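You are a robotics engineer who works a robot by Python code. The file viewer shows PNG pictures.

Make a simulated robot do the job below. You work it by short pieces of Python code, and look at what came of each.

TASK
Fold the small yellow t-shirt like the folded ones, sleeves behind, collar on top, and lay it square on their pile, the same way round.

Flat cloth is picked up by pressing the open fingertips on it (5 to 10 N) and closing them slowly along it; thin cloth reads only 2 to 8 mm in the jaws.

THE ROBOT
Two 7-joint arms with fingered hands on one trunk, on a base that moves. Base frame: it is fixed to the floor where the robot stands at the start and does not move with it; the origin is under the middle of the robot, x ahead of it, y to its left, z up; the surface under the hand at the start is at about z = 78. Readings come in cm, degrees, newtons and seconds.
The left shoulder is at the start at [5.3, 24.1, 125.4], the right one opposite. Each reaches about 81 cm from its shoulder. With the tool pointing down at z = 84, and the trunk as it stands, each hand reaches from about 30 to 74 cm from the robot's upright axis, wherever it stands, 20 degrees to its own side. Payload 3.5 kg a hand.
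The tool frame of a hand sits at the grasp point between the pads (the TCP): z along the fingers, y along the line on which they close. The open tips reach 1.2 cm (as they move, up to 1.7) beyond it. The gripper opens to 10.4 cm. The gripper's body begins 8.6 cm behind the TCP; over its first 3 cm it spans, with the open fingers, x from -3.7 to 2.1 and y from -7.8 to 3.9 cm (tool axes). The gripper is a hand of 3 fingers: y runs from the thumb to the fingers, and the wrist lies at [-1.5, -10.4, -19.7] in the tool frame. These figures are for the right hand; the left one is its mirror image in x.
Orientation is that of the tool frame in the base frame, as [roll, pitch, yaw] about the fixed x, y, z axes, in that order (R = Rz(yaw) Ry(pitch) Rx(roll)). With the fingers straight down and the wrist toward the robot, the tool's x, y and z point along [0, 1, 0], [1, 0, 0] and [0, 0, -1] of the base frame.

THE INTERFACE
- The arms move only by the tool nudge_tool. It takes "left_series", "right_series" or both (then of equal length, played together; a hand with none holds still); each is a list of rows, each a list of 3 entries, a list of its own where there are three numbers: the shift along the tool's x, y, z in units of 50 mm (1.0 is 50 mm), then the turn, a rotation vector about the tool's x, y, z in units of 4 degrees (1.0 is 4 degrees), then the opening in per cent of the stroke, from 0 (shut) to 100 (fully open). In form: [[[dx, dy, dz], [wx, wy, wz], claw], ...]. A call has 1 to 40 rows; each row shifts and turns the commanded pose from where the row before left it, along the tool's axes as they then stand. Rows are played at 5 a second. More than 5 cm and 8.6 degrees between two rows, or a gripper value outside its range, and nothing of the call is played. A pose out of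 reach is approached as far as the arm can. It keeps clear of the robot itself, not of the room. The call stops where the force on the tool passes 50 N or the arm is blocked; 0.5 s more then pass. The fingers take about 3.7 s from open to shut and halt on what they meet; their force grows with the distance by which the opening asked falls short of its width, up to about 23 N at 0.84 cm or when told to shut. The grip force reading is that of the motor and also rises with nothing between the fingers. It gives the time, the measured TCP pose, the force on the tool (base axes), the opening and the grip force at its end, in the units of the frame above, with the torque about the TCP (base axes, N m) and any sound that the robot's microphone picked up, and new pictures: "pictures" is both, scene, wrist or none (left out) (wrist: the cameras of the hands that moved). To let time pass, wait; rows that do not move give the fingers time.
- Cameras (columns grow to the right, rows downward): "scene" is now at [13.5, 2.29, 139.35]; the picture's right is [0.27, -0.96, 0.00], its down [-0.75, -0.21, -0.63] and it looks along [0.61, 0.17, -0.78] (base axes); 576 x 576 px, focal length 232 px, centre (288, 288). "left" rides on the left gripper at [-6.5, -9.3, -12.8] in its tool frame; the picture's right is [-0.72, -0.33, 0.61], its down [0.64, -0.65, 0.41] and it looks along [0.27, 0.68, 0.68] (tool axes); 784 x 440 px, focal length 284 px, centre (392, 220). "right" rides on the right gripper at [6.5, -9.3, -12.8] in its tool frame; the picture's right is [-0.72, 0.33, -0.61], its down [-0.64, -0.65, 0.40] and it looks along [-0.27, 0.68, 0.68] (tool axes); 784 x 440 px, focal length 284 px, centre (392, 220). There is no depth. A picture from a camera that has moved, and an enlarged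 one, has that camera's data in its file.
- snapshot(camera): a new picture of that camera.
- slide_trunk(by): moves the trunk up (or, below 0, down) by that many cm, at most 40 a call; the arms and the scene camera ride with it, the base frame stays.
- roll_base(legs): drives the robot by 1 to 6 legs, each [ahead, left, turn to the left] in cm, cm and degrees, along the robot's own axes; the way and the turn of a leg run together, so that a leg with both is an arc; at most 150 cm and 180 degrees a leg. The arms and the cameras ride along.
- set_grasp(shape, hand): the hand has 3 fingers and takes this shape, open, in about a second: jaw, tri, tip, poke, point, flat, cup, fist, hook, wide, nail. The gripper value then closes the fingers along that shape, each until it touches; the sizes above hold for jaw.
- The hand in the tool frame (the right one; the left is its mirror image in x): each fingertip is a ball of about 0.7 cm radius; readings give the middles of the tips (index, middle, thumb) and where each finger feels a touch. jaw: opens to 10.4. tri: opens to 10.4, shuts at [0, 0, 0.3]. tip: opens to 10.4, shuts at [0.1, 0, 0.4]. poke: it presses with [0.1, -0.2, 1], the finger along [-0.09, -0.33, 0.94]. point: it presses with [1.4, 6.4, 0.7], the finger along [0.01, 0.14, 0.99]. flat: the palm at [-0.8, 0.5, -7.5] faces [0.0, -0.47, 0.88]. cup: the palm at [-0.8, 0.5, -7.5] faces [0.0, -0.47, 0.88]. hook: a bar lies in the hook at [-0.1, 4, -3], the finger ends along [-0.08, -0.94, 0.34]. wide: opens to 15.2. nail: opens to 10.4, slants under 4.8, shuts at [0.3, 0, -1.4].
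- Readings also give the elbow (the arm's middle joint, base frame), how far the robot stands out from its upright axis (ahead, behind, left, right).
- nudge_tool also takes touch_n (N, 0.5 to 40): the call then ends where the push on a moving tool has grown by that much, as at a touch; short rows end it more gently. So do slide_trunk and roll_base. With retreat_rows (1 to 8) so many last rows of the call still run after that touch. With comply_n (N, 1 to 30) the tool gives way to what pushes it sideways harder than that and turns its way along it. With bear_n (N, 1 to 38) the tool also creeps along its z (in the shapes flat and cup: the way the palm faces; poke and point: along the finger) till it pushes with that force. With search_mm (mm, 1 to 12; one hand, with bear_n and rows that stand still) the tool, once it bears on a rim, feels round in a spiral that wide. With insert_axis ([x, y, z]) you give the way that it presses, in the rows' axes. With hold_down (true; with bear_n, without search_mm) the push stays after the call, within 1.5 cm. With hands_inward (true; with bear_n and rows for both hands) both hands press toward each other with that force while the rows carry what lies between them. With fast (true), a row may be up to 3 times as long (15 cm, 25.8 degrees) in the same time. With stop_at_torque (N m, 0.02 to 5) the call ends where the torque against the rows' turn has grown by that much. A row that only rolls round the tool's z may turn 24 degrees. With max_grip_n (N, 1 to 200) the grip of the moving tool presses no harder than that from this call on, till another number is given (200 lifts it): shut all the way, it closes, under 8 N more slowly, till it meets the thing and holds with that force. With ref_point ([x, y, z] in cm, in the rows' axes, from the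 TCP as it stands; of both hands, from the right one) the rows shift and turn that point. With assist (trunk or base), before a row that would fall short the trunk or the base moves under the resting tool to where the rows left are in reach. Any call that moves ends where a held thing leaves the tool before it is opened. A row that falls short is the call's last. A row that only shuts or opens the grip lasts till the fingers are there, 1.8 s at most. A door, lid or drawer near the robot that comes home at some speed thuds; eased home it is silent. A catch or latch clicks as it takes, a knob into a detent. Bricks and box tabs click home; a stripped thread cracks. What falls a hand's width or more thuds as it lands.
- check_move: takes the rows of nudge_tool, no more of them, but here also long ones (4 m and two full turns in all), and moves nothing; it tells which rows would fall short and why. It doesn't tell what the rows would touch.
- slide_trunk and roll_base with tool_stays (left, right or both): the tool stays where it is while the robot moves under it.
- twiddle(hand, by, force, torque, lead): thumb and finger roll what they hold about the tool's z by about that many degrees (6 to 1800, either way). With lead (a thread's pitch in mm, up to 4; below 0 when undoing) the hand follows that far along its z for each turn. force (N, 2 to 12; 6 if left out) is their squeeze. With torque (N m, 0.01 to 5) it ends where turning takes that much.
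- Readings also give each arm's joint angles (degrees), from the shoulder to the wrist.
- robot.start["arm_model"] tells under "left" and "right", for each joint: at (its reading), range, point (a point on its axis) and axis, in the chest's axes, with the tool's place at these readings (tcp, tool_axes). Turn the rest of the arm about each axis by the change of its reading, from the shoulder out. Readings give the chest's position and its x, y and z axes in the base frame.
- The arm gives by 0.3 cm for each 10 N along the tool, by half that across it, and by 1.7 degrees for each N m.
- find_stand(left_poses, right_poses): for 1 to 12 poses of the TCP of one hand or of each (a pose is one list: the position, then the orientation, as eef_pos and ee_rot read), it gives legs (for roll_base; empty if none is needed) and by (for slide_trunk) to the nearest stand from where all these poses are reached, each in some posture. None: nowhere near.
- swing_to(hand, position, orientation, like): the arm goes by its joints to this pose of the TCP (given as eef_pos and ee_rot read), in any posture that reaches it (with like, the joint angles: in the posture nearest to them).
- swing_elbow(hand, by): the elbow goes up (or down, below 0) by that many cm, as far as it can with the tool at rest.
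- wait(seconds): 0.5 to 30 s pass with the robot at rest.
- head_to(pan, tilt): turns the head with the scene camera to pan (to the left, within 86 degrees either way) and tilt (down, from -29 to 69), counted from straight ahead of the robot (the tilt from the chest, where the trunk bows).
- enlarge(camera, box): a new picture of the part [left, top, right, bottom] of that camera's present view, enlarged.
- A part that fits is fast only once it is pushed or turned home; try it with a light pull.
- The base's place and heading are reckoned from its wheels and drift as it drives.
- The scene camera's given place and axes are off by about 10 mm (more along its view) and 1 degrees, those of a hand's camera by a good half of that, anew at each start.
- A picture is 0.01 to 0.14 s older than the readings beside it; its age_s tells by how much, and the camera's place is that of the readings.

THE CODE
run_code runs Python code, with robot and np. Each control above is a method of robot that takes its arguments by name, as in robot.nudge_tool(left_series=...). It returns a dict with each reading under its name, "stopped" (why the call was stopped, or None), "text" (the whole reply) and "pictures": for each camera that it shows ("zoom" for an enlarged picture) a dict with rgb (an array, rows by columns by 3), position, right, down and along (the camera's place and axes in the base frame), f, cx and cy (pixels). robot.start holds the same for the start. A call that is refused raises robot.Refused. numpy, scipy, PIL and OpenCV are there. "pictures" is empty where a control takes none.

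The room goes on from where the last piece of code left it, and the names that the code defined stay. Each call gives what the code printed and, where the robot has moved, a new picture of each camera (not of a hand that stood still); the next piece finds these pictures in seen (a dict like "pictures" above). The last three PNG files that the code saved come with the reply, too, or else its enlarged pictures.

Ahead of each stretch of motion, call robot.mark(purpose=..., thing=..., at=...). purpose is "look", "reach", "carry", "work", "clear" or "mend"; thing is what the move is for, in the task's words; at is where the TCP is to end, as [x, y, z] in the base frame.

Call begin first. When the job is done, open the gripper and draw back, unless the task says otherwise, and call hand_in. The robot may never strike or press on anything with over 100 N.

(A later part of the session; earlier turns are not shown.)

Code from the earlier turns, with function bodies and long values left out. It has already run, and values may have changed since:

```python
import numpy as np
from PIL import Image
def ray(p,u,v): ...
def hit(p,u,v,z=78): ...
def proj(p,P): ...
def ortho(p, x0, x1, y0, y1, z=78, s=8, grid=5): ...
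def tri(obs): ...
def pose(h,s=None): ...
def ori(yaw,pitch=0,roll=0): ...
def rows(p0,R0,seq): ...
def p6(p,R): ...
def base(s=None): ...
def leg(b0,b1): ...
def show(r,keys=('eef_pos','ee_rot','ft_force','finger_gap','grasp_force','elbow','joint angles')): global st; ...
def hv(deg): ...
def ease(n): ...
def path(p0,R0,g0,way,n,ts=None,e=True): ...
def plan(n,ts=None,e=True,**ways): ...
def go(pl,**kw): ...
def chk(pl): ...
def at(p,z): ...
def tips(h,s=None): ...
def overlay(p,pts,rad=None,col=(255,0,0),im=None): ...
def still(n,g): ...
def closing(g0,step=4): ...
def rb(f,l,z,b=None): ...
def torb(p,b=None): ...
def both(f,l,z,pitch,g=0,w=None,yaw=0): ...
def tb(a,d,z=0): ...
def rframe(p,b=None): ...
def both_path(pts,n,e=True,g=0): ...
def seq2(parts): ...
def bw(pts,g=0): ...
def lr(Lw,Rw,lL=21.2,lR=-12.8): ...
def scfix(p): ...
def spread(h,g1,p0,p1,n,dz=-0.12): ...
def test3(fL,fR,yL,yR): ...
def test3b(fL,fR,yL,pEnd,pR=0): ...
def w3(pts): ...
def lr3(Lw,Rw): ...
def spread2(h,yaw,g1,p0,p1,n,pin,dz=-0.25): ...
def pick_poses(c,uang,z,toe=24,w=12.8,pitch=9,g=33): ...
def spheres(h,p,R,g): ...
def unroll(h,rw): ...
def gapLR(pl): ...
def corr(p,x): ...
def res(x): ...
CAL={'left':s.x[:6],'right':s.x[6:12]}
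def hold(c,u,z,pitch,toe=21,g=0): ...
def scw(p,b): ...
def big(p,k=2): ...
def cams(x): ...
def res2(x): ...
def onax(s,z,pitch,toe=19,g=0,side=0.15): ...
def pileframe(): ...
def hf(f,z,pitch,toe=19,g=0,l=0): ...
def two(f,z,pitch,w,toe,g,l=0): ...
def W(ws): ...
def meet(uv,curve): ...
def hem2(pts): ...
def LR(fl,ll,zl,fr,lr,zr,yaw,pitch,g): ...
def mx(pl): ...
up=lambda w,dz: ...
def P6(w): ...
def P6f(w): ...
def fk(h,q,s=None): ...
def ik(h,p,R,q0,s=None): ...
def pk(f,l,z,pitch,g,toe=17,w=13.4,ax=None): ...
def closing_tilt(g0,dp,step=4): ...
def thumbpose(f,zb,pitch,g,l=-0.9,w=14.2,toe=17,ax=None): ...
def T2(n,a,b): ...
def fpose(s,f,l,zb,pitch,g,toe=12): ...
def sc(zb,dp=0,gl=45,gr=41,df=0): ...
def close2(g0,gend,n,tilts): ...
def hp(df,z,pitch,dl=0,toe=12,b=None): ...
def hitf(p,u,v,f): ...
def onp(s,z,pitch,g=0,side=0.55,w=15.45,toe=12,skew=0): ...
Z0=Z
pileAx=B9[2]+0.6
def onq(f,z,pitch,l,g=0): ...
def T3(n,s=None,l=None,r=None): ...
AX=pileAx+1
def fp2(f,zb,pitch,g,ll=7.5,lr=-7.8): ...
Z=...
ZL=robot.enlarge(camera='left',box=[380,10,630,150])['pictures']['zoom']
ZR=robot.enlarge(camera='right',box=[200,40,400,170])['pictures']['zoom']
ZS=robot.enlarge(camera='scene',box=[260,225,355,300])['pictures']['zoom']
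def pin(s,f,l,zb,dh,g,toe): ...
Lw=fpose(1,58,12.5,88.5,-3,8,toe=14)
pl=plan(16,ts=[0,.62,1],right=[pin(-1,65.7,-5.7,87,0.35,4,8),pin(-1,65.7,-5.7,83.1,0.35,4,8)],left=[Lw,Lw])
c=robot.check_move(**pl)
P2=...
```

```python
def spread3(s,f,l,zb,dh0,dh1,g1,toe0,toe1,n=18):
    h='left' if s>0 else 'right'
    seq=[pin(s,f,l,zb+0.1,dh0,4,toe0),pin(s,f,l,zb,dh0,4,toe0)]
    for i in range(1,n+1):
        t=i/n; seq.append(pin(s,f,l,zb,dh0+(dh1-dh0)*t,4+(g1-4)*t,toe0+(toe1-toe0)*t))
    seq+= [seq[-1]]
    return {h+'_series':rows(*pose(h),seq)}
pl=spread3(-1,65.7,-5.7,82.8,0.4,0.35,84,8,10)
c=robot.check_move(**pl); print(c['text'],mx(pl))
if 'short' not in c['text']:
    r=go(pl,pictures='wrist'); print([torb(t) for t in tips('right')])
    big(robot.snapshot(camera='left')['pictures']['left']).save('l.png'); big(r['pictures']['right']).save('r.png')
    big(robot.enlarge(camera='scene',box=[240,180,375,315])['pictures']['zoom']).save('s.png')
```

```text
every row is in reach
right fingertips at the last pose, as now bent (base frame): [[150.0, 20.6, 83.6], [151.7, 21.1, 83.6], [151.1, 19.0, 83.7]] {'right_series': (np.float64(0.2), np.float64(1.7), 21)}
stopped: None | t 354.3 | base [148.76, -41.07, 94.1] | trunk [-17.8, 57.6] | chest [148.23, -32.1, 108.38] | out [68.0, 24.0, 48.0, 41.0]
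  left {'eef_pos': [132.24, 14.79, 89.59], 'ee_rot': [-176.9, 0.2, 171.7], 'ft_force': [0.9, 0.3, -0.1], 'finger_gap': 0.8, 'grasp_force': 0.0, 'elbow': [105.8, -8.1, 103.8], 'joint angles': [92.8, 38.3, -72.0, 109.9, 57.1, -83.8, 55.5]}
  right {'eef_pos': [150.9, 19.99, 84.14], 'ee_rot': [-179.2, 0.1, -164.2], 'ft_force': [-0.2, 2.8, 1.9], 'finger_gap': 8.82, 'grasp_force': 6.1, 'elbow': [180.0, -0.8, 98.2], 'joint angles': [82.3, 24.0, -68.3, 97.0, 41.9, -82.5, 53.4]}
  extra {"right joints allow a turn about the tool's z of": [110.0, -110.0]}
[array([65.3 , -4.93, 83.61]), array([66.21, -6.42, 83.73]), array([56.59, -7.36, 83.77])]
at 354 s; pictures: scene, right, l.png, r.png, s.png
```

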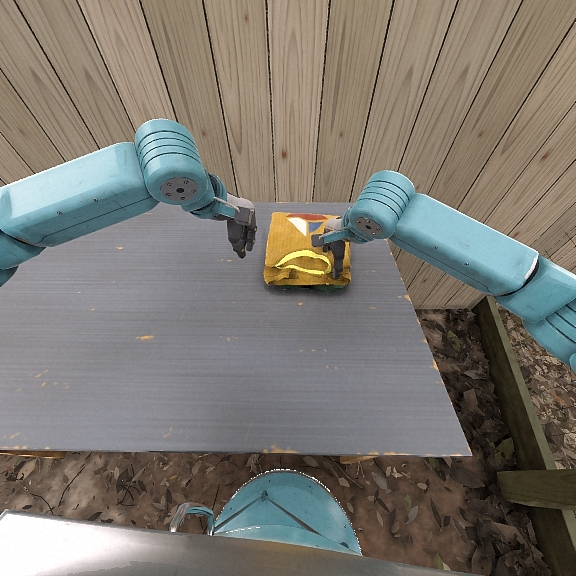

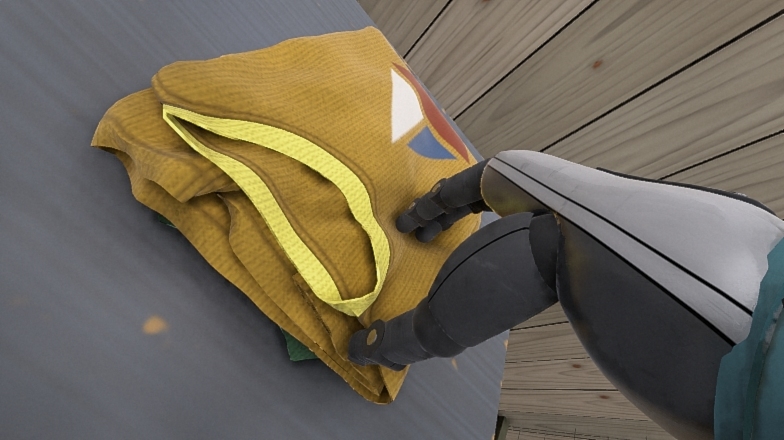

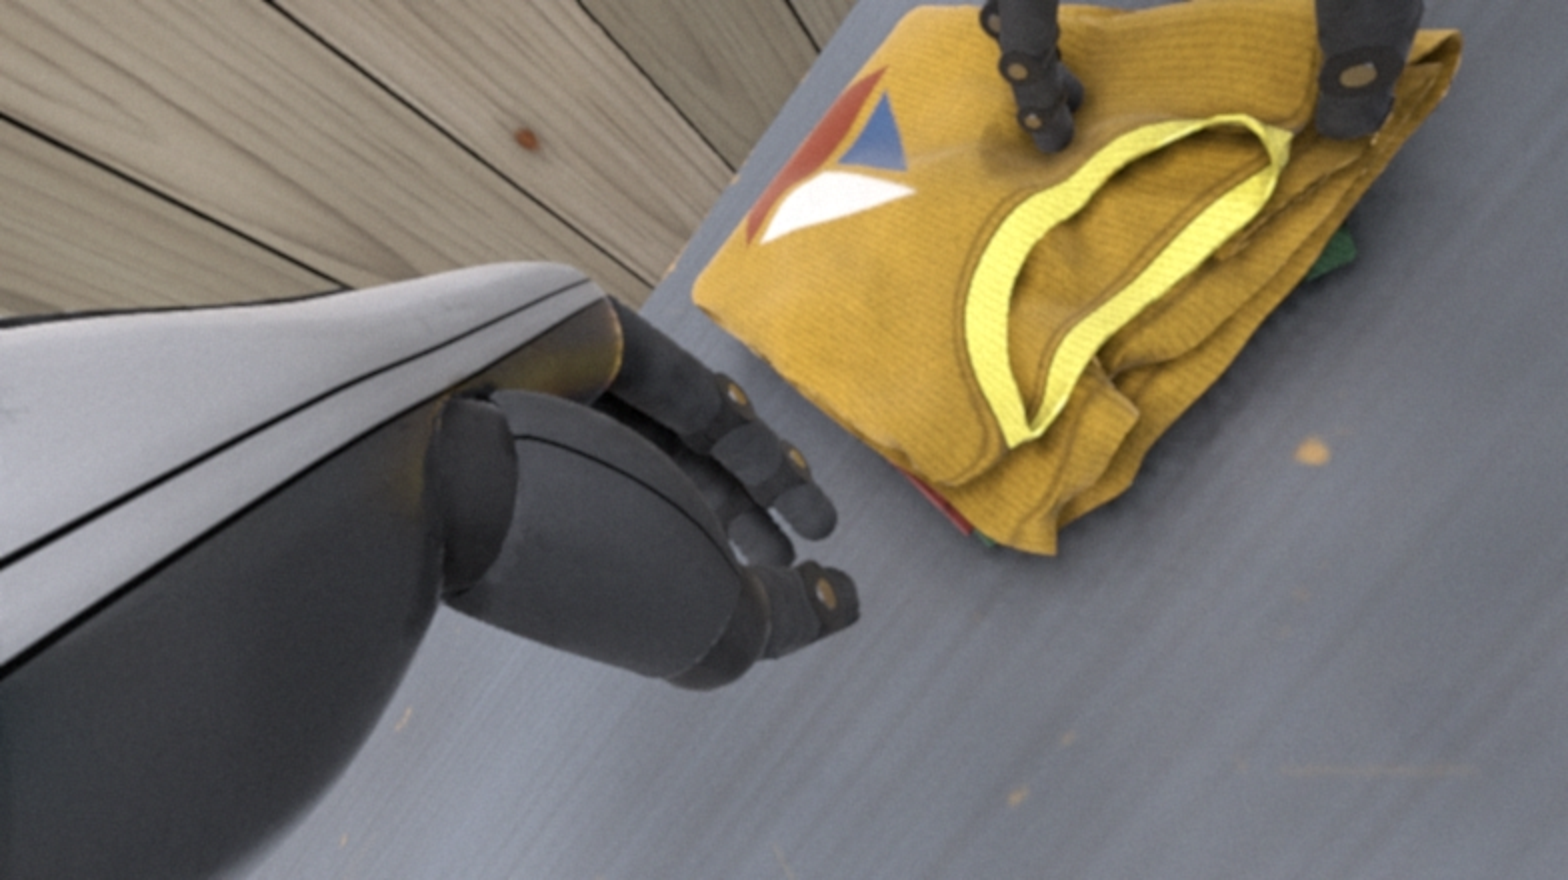

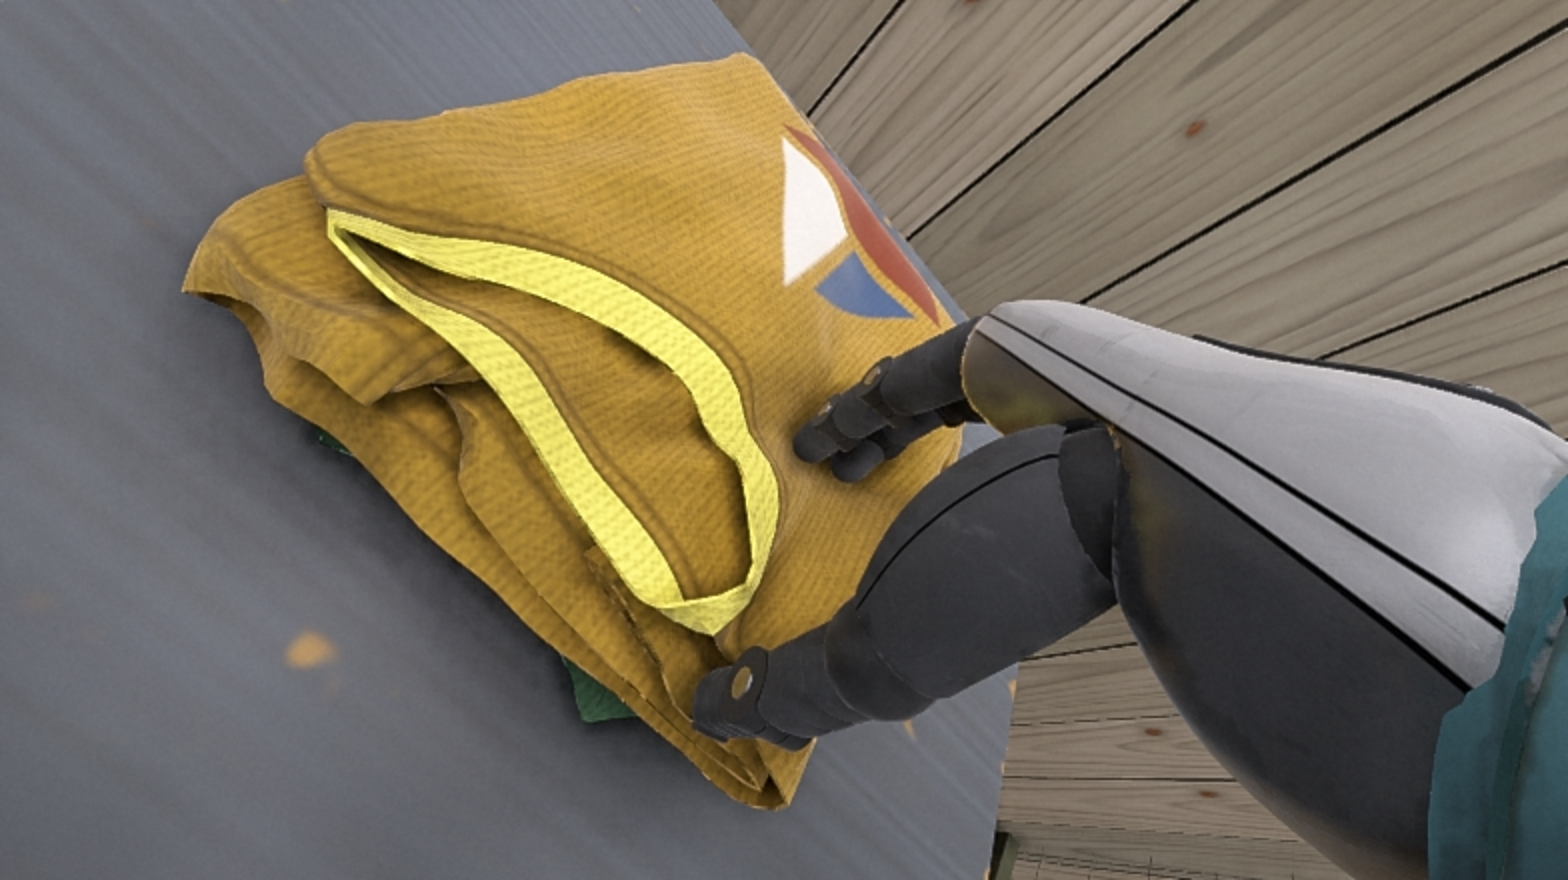

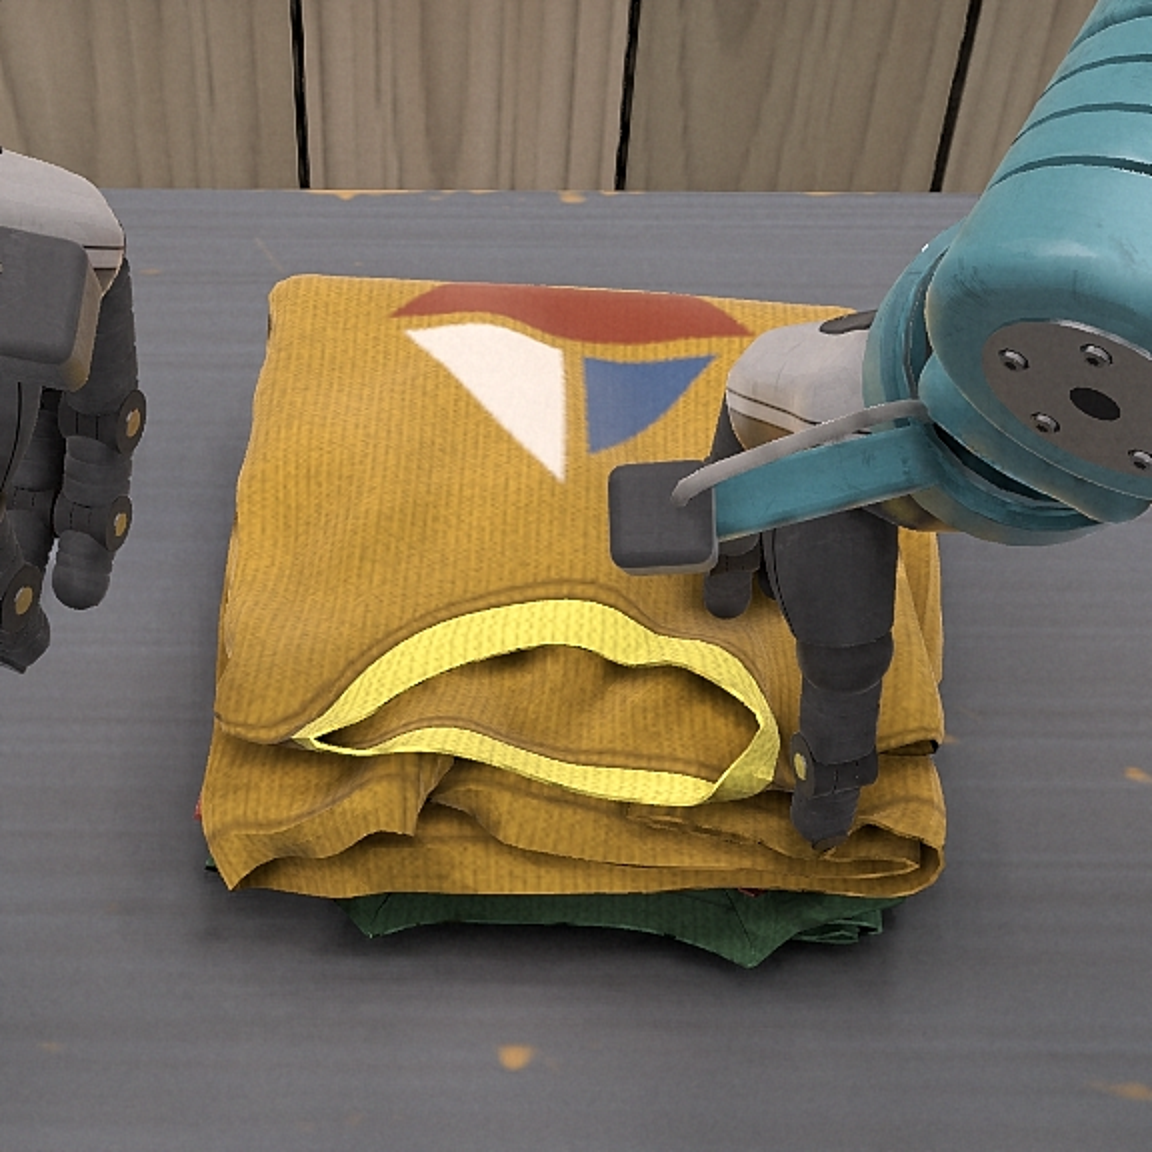

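```python
p,R=pose('right')
pl=plan(12,ts=[0,.35,1],right=[(p+[0,0,4],R,84),(rb(59,-17,91),ori(AX+20,2),84)])
c=robot.check_move(**pl); print(c['text'],mx(pl))
if 'short' not in c['text']:
    robot.mark(purpose='clear',thing='folded yellow t-shirt',at=list(rb(59,-17,91)))
    r=go(pl,pictures='both')
    PL=robot.snapshot(camera='left')['pictures']['left']; PR=r['pictures']['right']
    big(PL).save('l.png'); big(PR).save('r.png')
    Z=robot.enlarge(camera='scene',box=[245,190,365,310])['pictures']['zoom']; big(Z).save('s.png')
```

```text
every row is in reach
right fingertips at the last pose, as now bent (base frame): [[158.9, 22.9, 90.5], [160.2, 24.0, 90.6], [163.2, 15.3, 90.3]] {'right_series': (np.float64(2.1), np.float64(1.7), 12)}
stopped: stopped in row 4 (right hand): the held thing left the tool; the commanded pose is now the measured one | t 355.5 | base [148.76, -41.08, 94.1] | trunk [-17.8, 57.6] | chest [148.24, -32.11, 108.38] | out [68.0, 24.0, 48.0, 41.0]
  left {'eef_pos': [132.25, 14.79, 89.61], 'ee_rot': [-176.9, 0.2, 171.7], 'ft_force': [1.1, -0.2, 0.0], 'finger_gap': 0.8, 'grasp_force': 0.2, 'elbow': [105.8, -8.1, 103.8], 'joint angles': [92.9, 38.3, -72.0, 109.9, 57.1, -83.8, 55.5]}
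  right {'eef_pos': [150.9, 19.92, 86.47], 'ee_rot': [-178.8, 0.0, -164.2], 'ft_force': [0.2, 0.7, -0.9], 'finger_gap': 8.61, 'grasp_force': 0.0, 'elbow': [179.7, -0.4, 99.3], 'joint angles': [84.5, 23.6, -66.7, 97.3, 44.2, -85.2, 52.8]}
  extra {"right joints allow a turn about the tool's z of": [110.0, -110.0], 'stopped in row 4 (right hand)': 'the held thing left the tool; the commanded pose is now the measured one'}
at 355 s; pictures: scene, right, l.png, r.png, s.png
```

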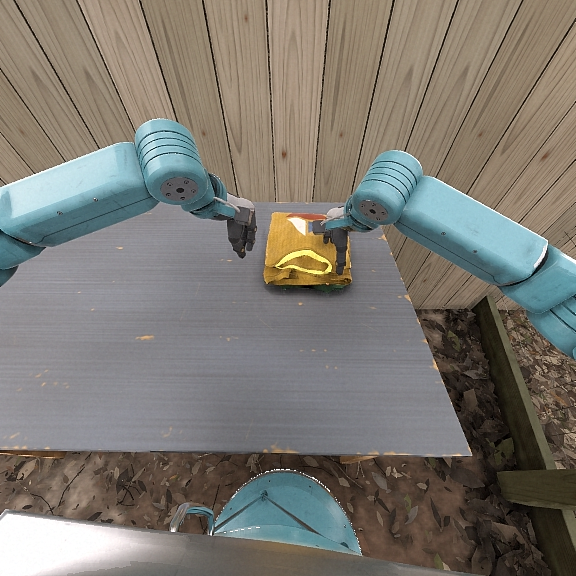

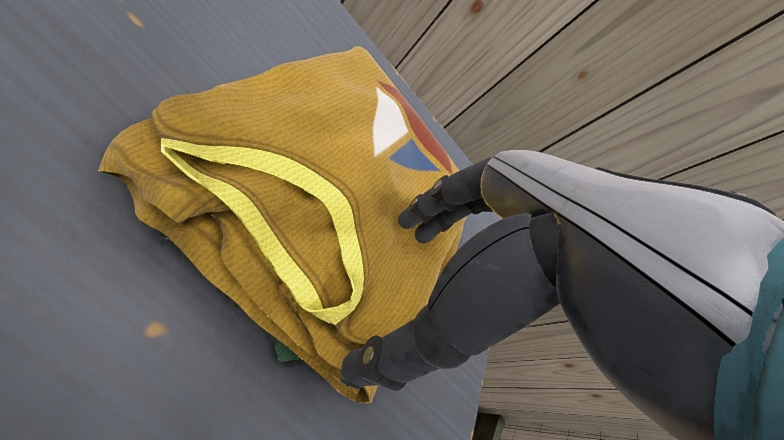

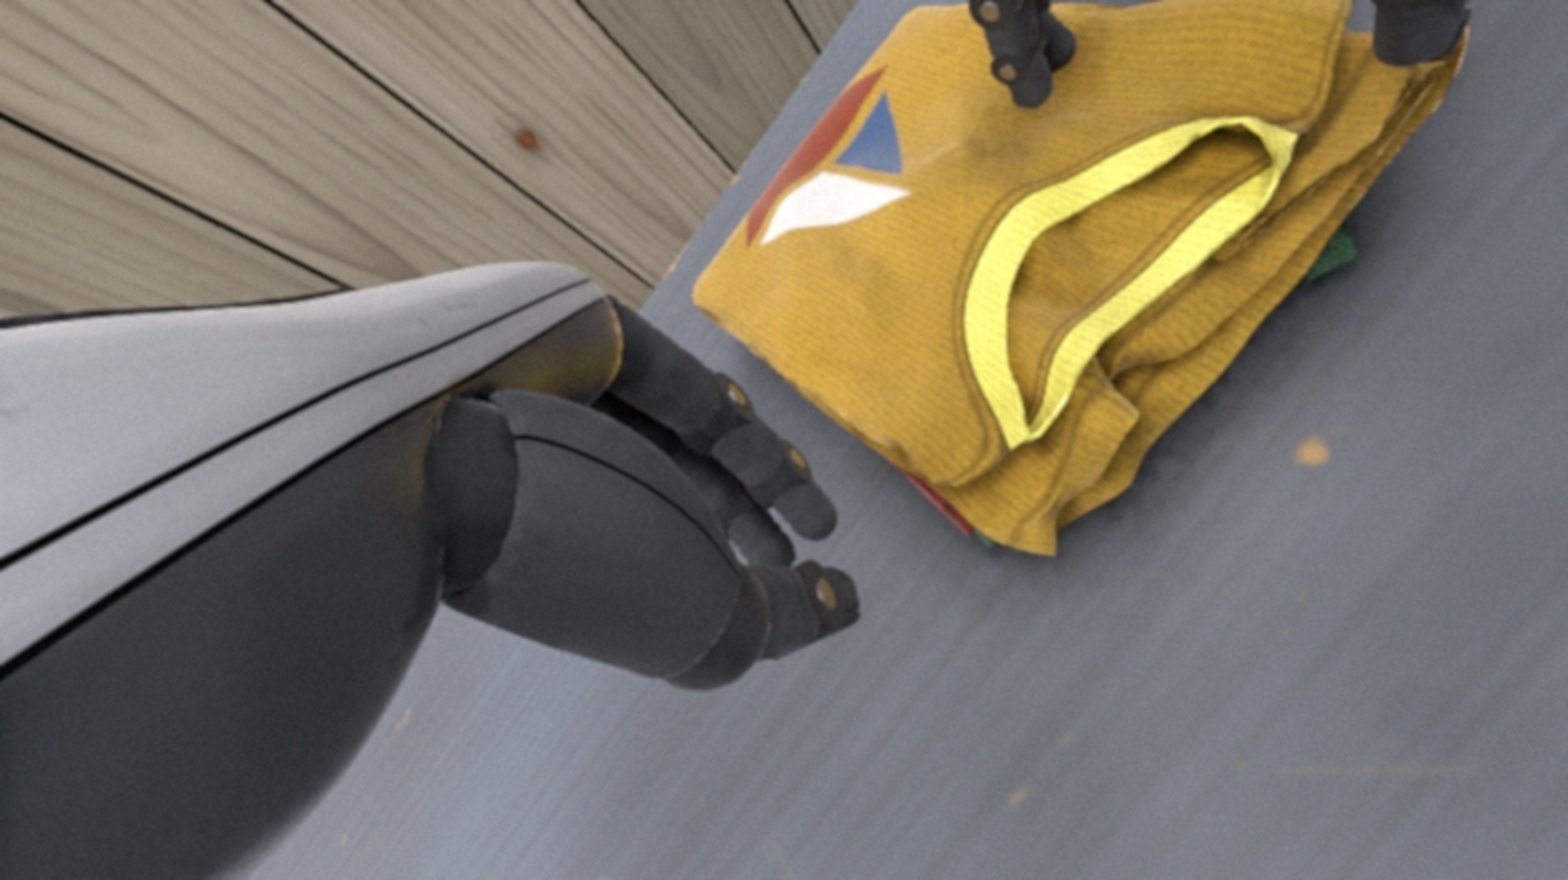

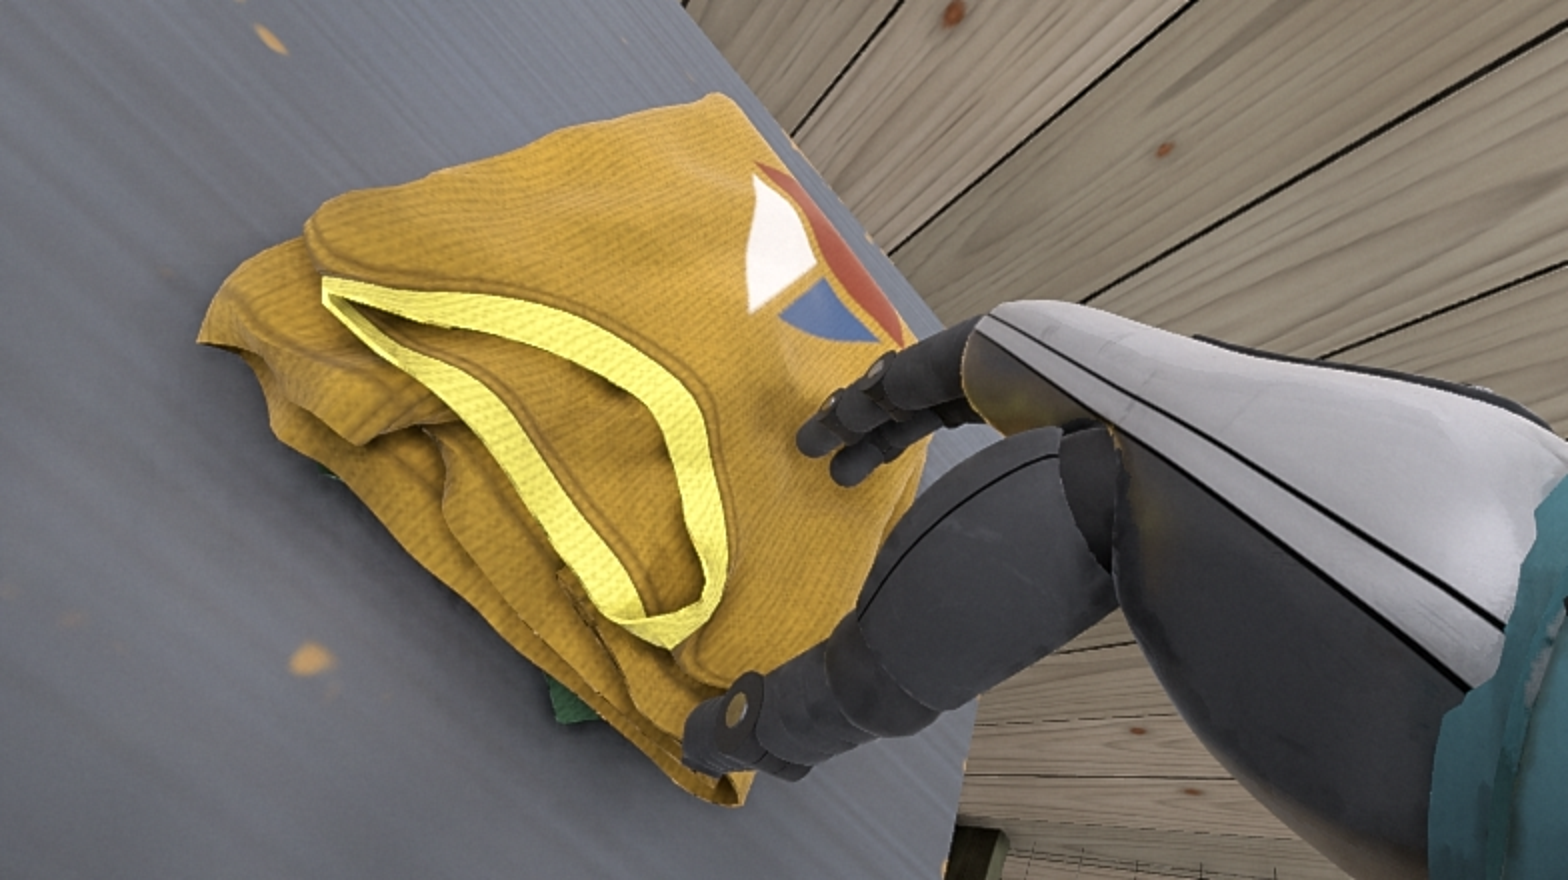

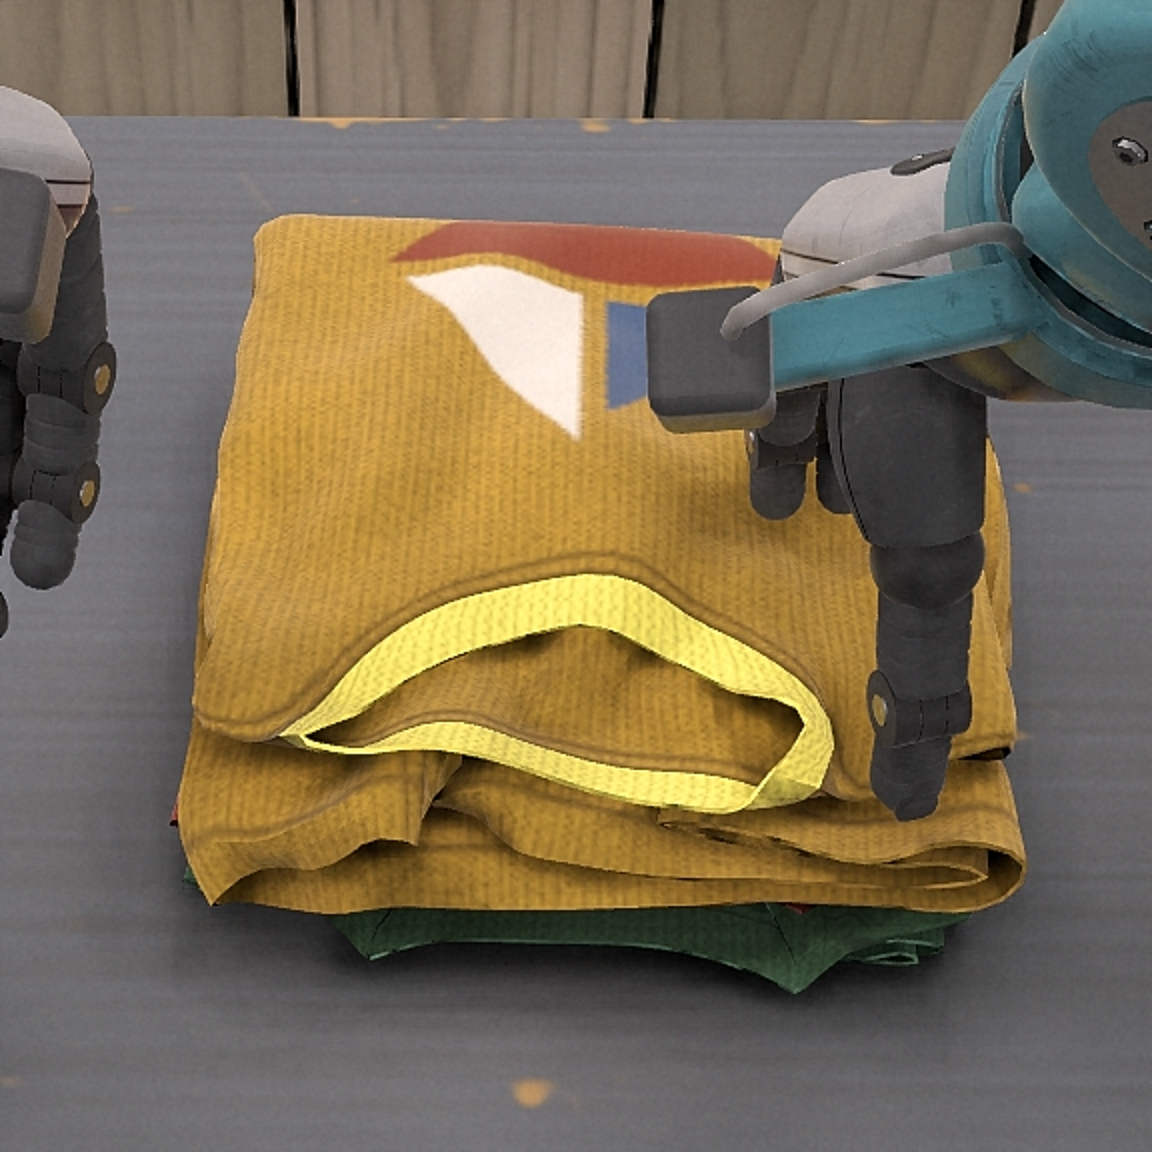

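```python
p,R=pose('right'); pL,RL=pose('left')
pl=plan(15,ts=[0,.25,1],right=[(p+[0,0,3]+1.0*hv(AX-90),R,90),(rb(55,-22,94),ori(AX+24,4),100)],left=[(pL+[0,0,1]+2*hv(AX+90),RL,30),(rb(55,22,94),ori(AX-26,4),100)])
c=robot.check_move(**pl); print(c['text'],mx(pl))
if 'short' not in c['text']:
    robot.mark(purpose='clear',thing='folded yellow t-shirt',at=list(rb(55,-22,94)))
    r=go(pl,pictures='both'); P2=r['pictures']
    big(P2['left']).save('l.png'); big(P2['right']).save('r.png')
    Z=robot.enlarge(camera='scene',box=[245,190,365,310])['pictures']['zoom']; big(Z).save('s.png')
```

```text
every row is in reach
left fingertips at the last pose, as now bent (base frame): [[123.8, 13.0, 93.7], [122.2, 13.6, 93.7], [122.5, 11.1, 93.6]]
right fingertips at the last pose, as now bent (base frame): [[163.7, 19.5, 94.0], [165.2, 20.3, 94.0], [169.3, 10.9, 93.4]] {'right_series': (np.float64(2.1), np.float64(1.7), 15), 'left_series': (np.float64(1.0), np.float64(1.6), 15)}
stopped: None | t 359.0 | base [148.76, -41.08, 94.1] | trunk [-17.8, 57.6] | chest [148.23, -32.08, 108.34] | out [62.0, 24.0, 56.0, 56.0]
  left {'eef_pos': [122.92, 12.21, 94.02], 'ee_rot': [176.2, -0.1, 159.9], 'ft_force': [0.9, 0.1, -0.1], 'finger_gap': 10.32, 'grasp_force': 0.1, 'elbow': [98.0, -16.7, 105.1], 'joint angles': [90.8, 60.4, -63.1, 118.6, 69.5, -71.7, 32.9]}
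  right {'eef_pos': [166.71, 15.3, 93.98], 'ee_rot': [175.8, -0.1, -150.5], 'ft_force': [0.3, 0.8, -0.5], 'finger_gap': 9.8, 'grasp_force': 0.0, 'elbow': [195.0, -9.4, 102.4], 'joint angles': [81.1, 57.4, -51.1, 118.7, 67.5, -76.5, 29.6]}
  extra {"left joints allow a turn about the tool's z of": [190.0, -160.0], "right joints allow a turn about the tool's z of": [160.0, -190.0]}
at 359 s; pictures: scene, right, left, l.png, r.png, s.png
```

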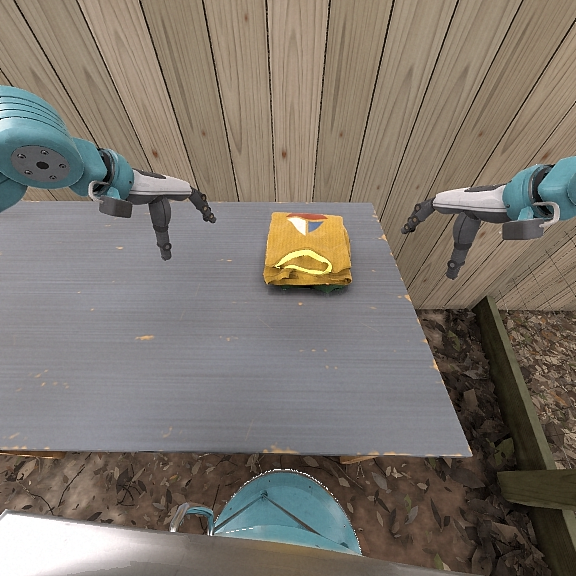

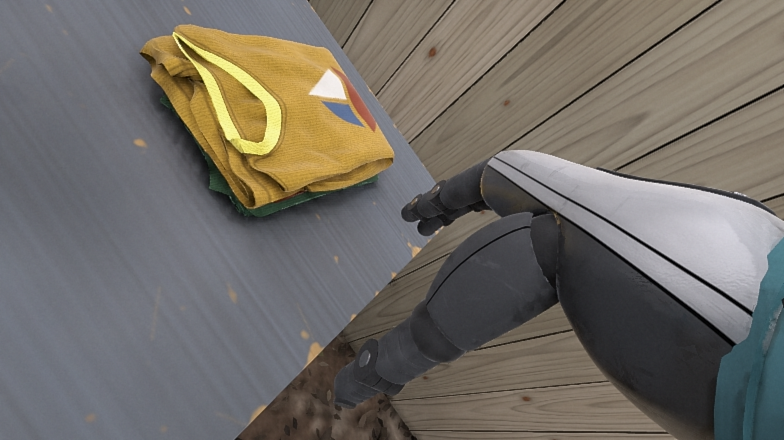

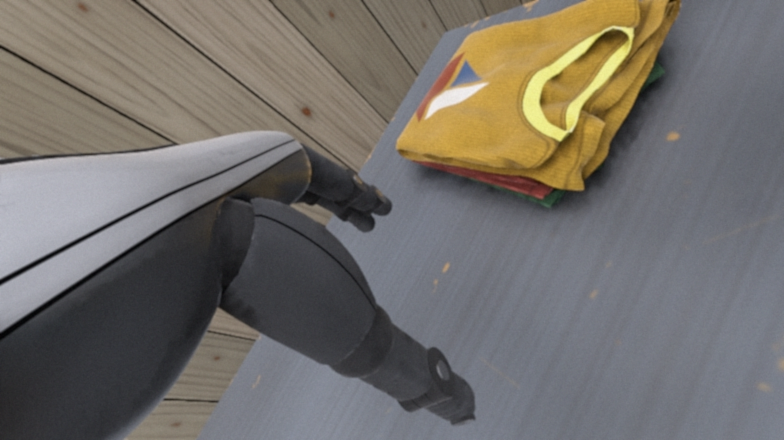

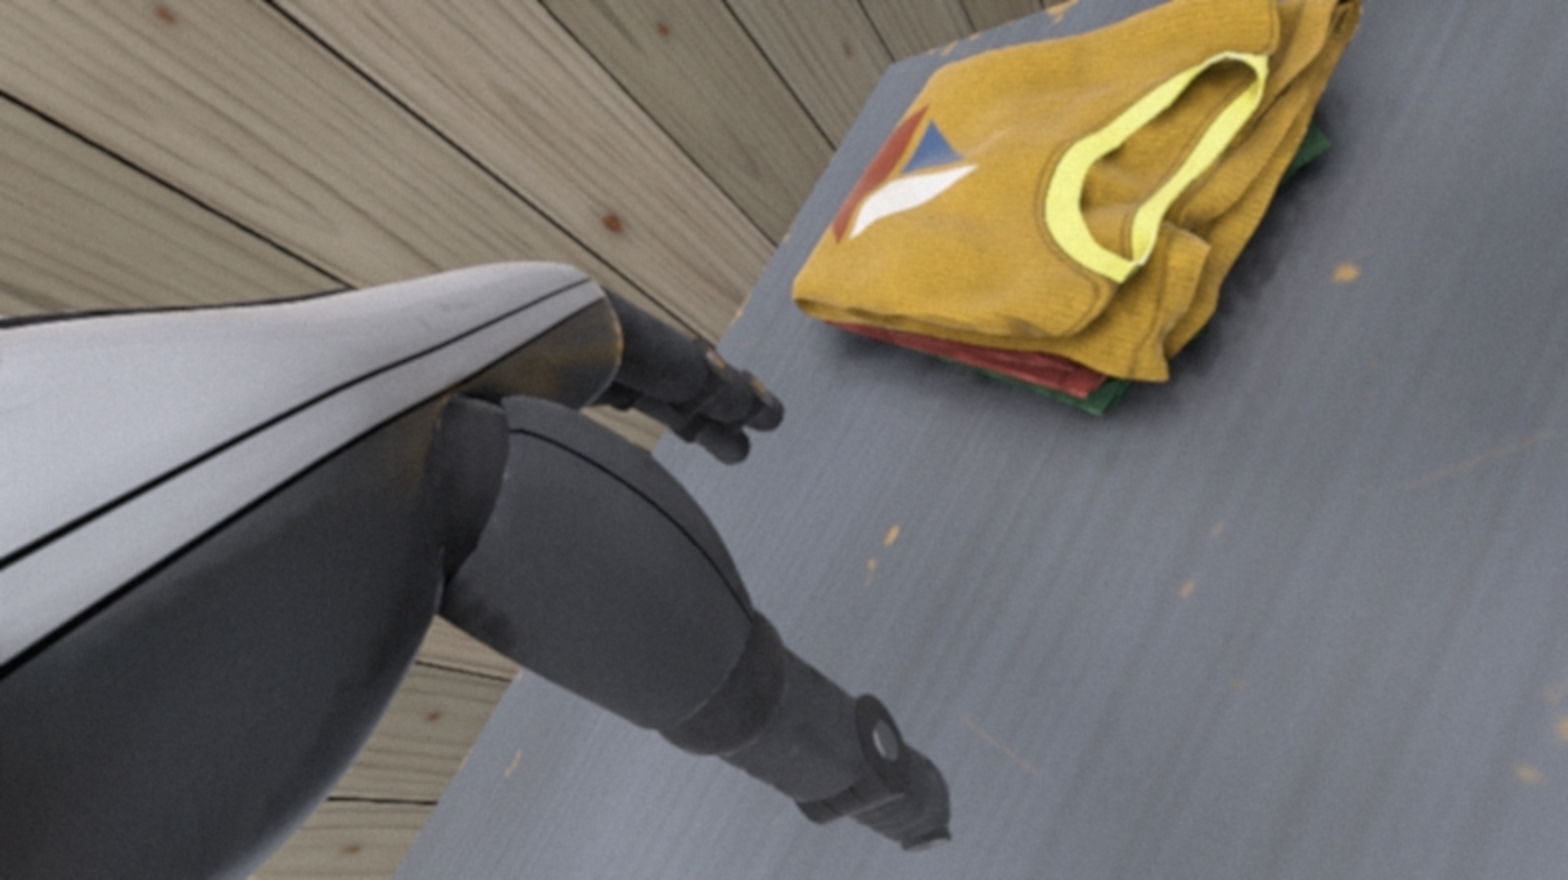

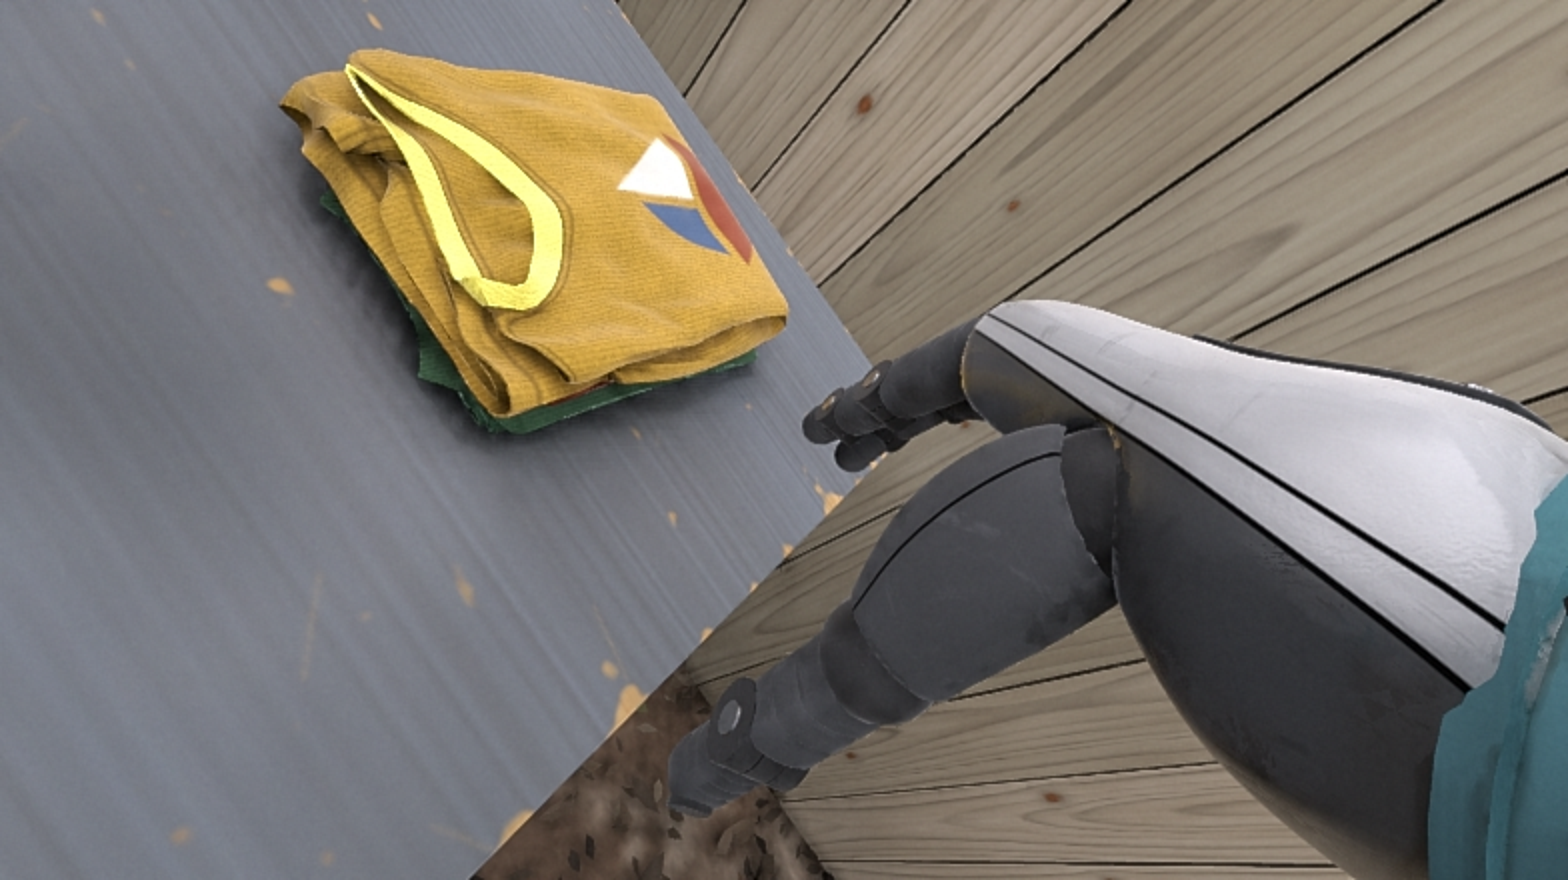

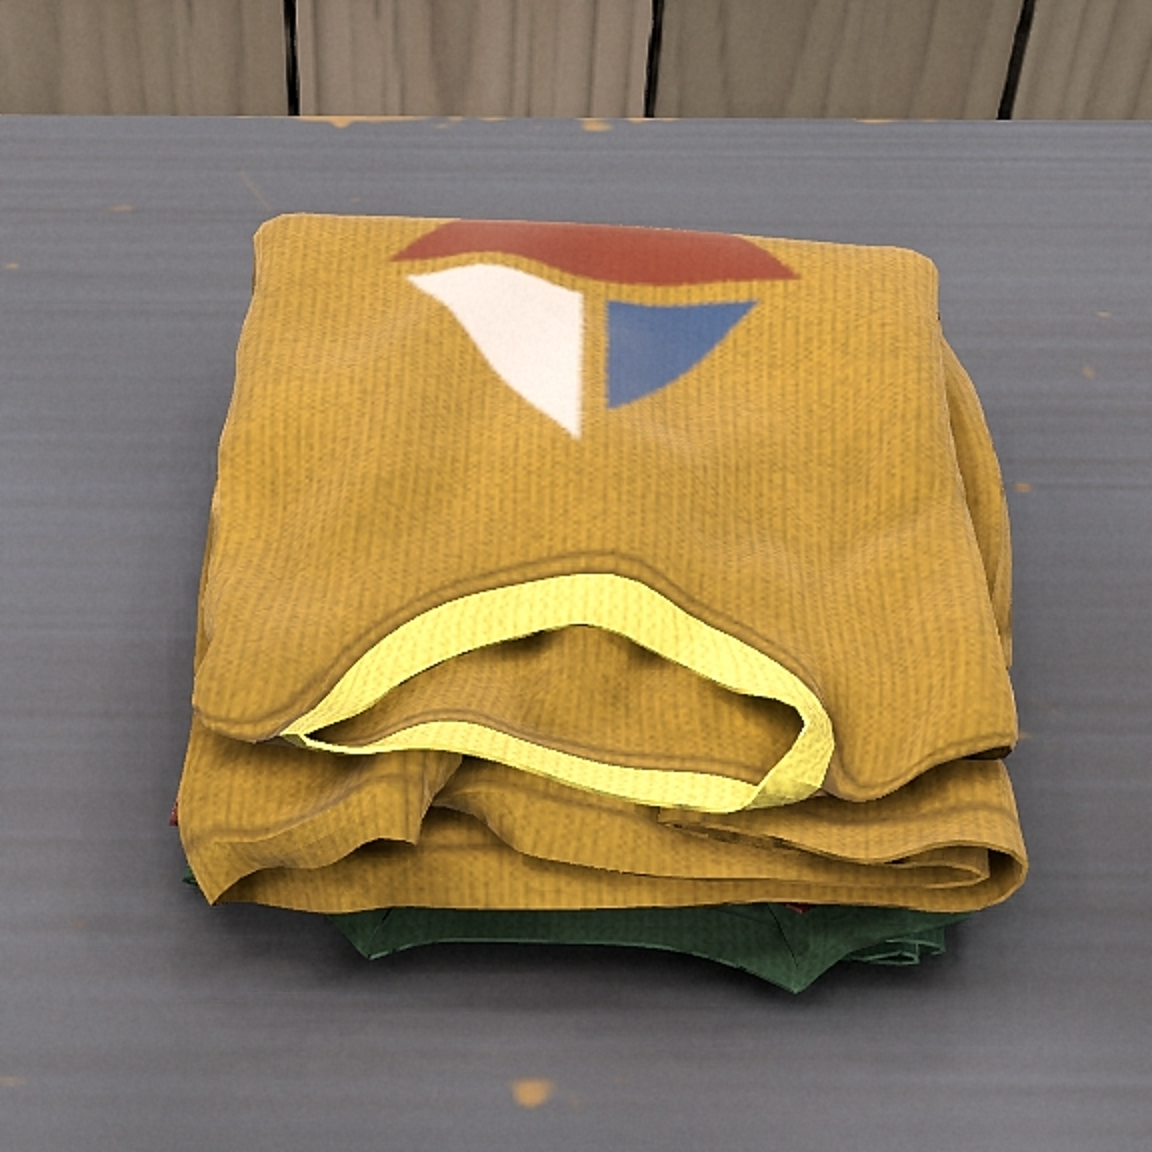

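```python
cS=rframe(corr(Z,CAL['scene'])); PLc=rframe(corr(P2['left'],CAL['left'])); PRc=rframe(corr(P2['right'],CAL['right']))
T3('white tip',s=(579,440),l=(976,167),r=(618,188)); T3('white wide',s=(406,277),l=(850,238),r=(660,138)); T3('blue R',s=(762,302),l=(932,120),r=(729,253)); T3('blue low',s=(608,301),l=(902,174),r=(694,210))
T3('hem L',s=(214,905),l=(1168,380),r=(279,103)); T3('hem R',s=(1025,870),r=(505,416))
T3('band end L',s=(279,735),l=(1121,282),r=(352,65)); T3('band end R',s=(822,792),l=(1268,56),r=(489,307))
T3('shoulder R',s=(1015,748),r=(572,381)); T3('neck',s=(588,624),l=(1084,185),r=(533,215))
T3('far L',s=(258,232),l=(795,290)); T3('far R',s=(936,265),r=(787,312))
T3('red hem corner',s=(170,824),l=(1085,397)); T3('green tip R',s=(795,993),l=(1330,146),r=(418,376)); T3('green tip L',s=(368,960),r=(320,203))
ZL=robot.enlarge(camera='left',box=[385,60,605,220])['pictures']['zoom']; big(ZL).save('l.png')
ZR=robot.enlarge(camera='right',box=[200,110,410,230])['pictures']['zoom']; big(ZR).save('r.png')
im=Image.new('RGB',(2*32*20,36*20)); im.paste(ortho(rframe(corr(Z0,CAL['scene'])),50,86,-16,16,z=81.2,s=20),(0,0)); im.paste(ortho(cS,50,86,-16,16,z=84.2,s=20),(640,0)); im.save('o.png')
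```

```text
white tip (array([67.9 ,  0.27, 85.45]), [0.12903045706234564, 0.08566505525029482, 0.08264666174689783])
white wide (array([74.94,  5.3 , 85.29]), [0.014671042115477224, 0.04169969500210502, 0.030101247260438106])
blue R (array([74.79, -4.47, 85.05]), [0.21510236118890672, 0.10892732484363811, 0.1330466260538458])
blue low (array([74.79, -0.34, 84.71]), [0.19552432249539084, 0.03996285084877143, 0.16417706183303563])
hem L (array([55.  ,  8.24, 81.22]), [0.13660668270311532, 0.0784618597382932, 0.08753701921917398])
hem R (array([ 55.61, -10.76,  83.35]), [0.1461473054842644, 0.14614730548425894])
band end L (array([56.77,  6.59, 85.31]), [0.050914574844564006, 0.036905321947368945, 0.03478624121413731])
band end R (array([57.13, -5.95, 84.17]), [0.08883693404971342, 0.11590051509420149, 0.0945662380482327])
shoulder R (array([ 58.58, -10.5 ,  84.46]), [0.010512341815412421, 0.010512341815412073])
neck (array([62.71, -0.22, 83.56]), [0.25884352346016387, 0.2536970863999502, 0.09265856832072213])
far L (array([76.75,  9.75, 85.39]), [0.03931900750761911, 0.03931900750759726])
far R (array([76.91, -9.58, 85.08]), [0.0777345023455633, 0.07773450234556412])
red hem corner (array([58.09,  9.73, 80.54]), [0.018349413429986052, 0.018349413429985834])
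green tip R (array([55.2 , -5.94, 79.  ]), [0.0776402463116485, 0.08105178213621447, 0.08637212418295666])
green tip L (array([55.33,  4.47, 79.01]), [0.01465761722184184, 0.014657617221838056])
at 359 s; pictures: l.png, r.png, o.png
```

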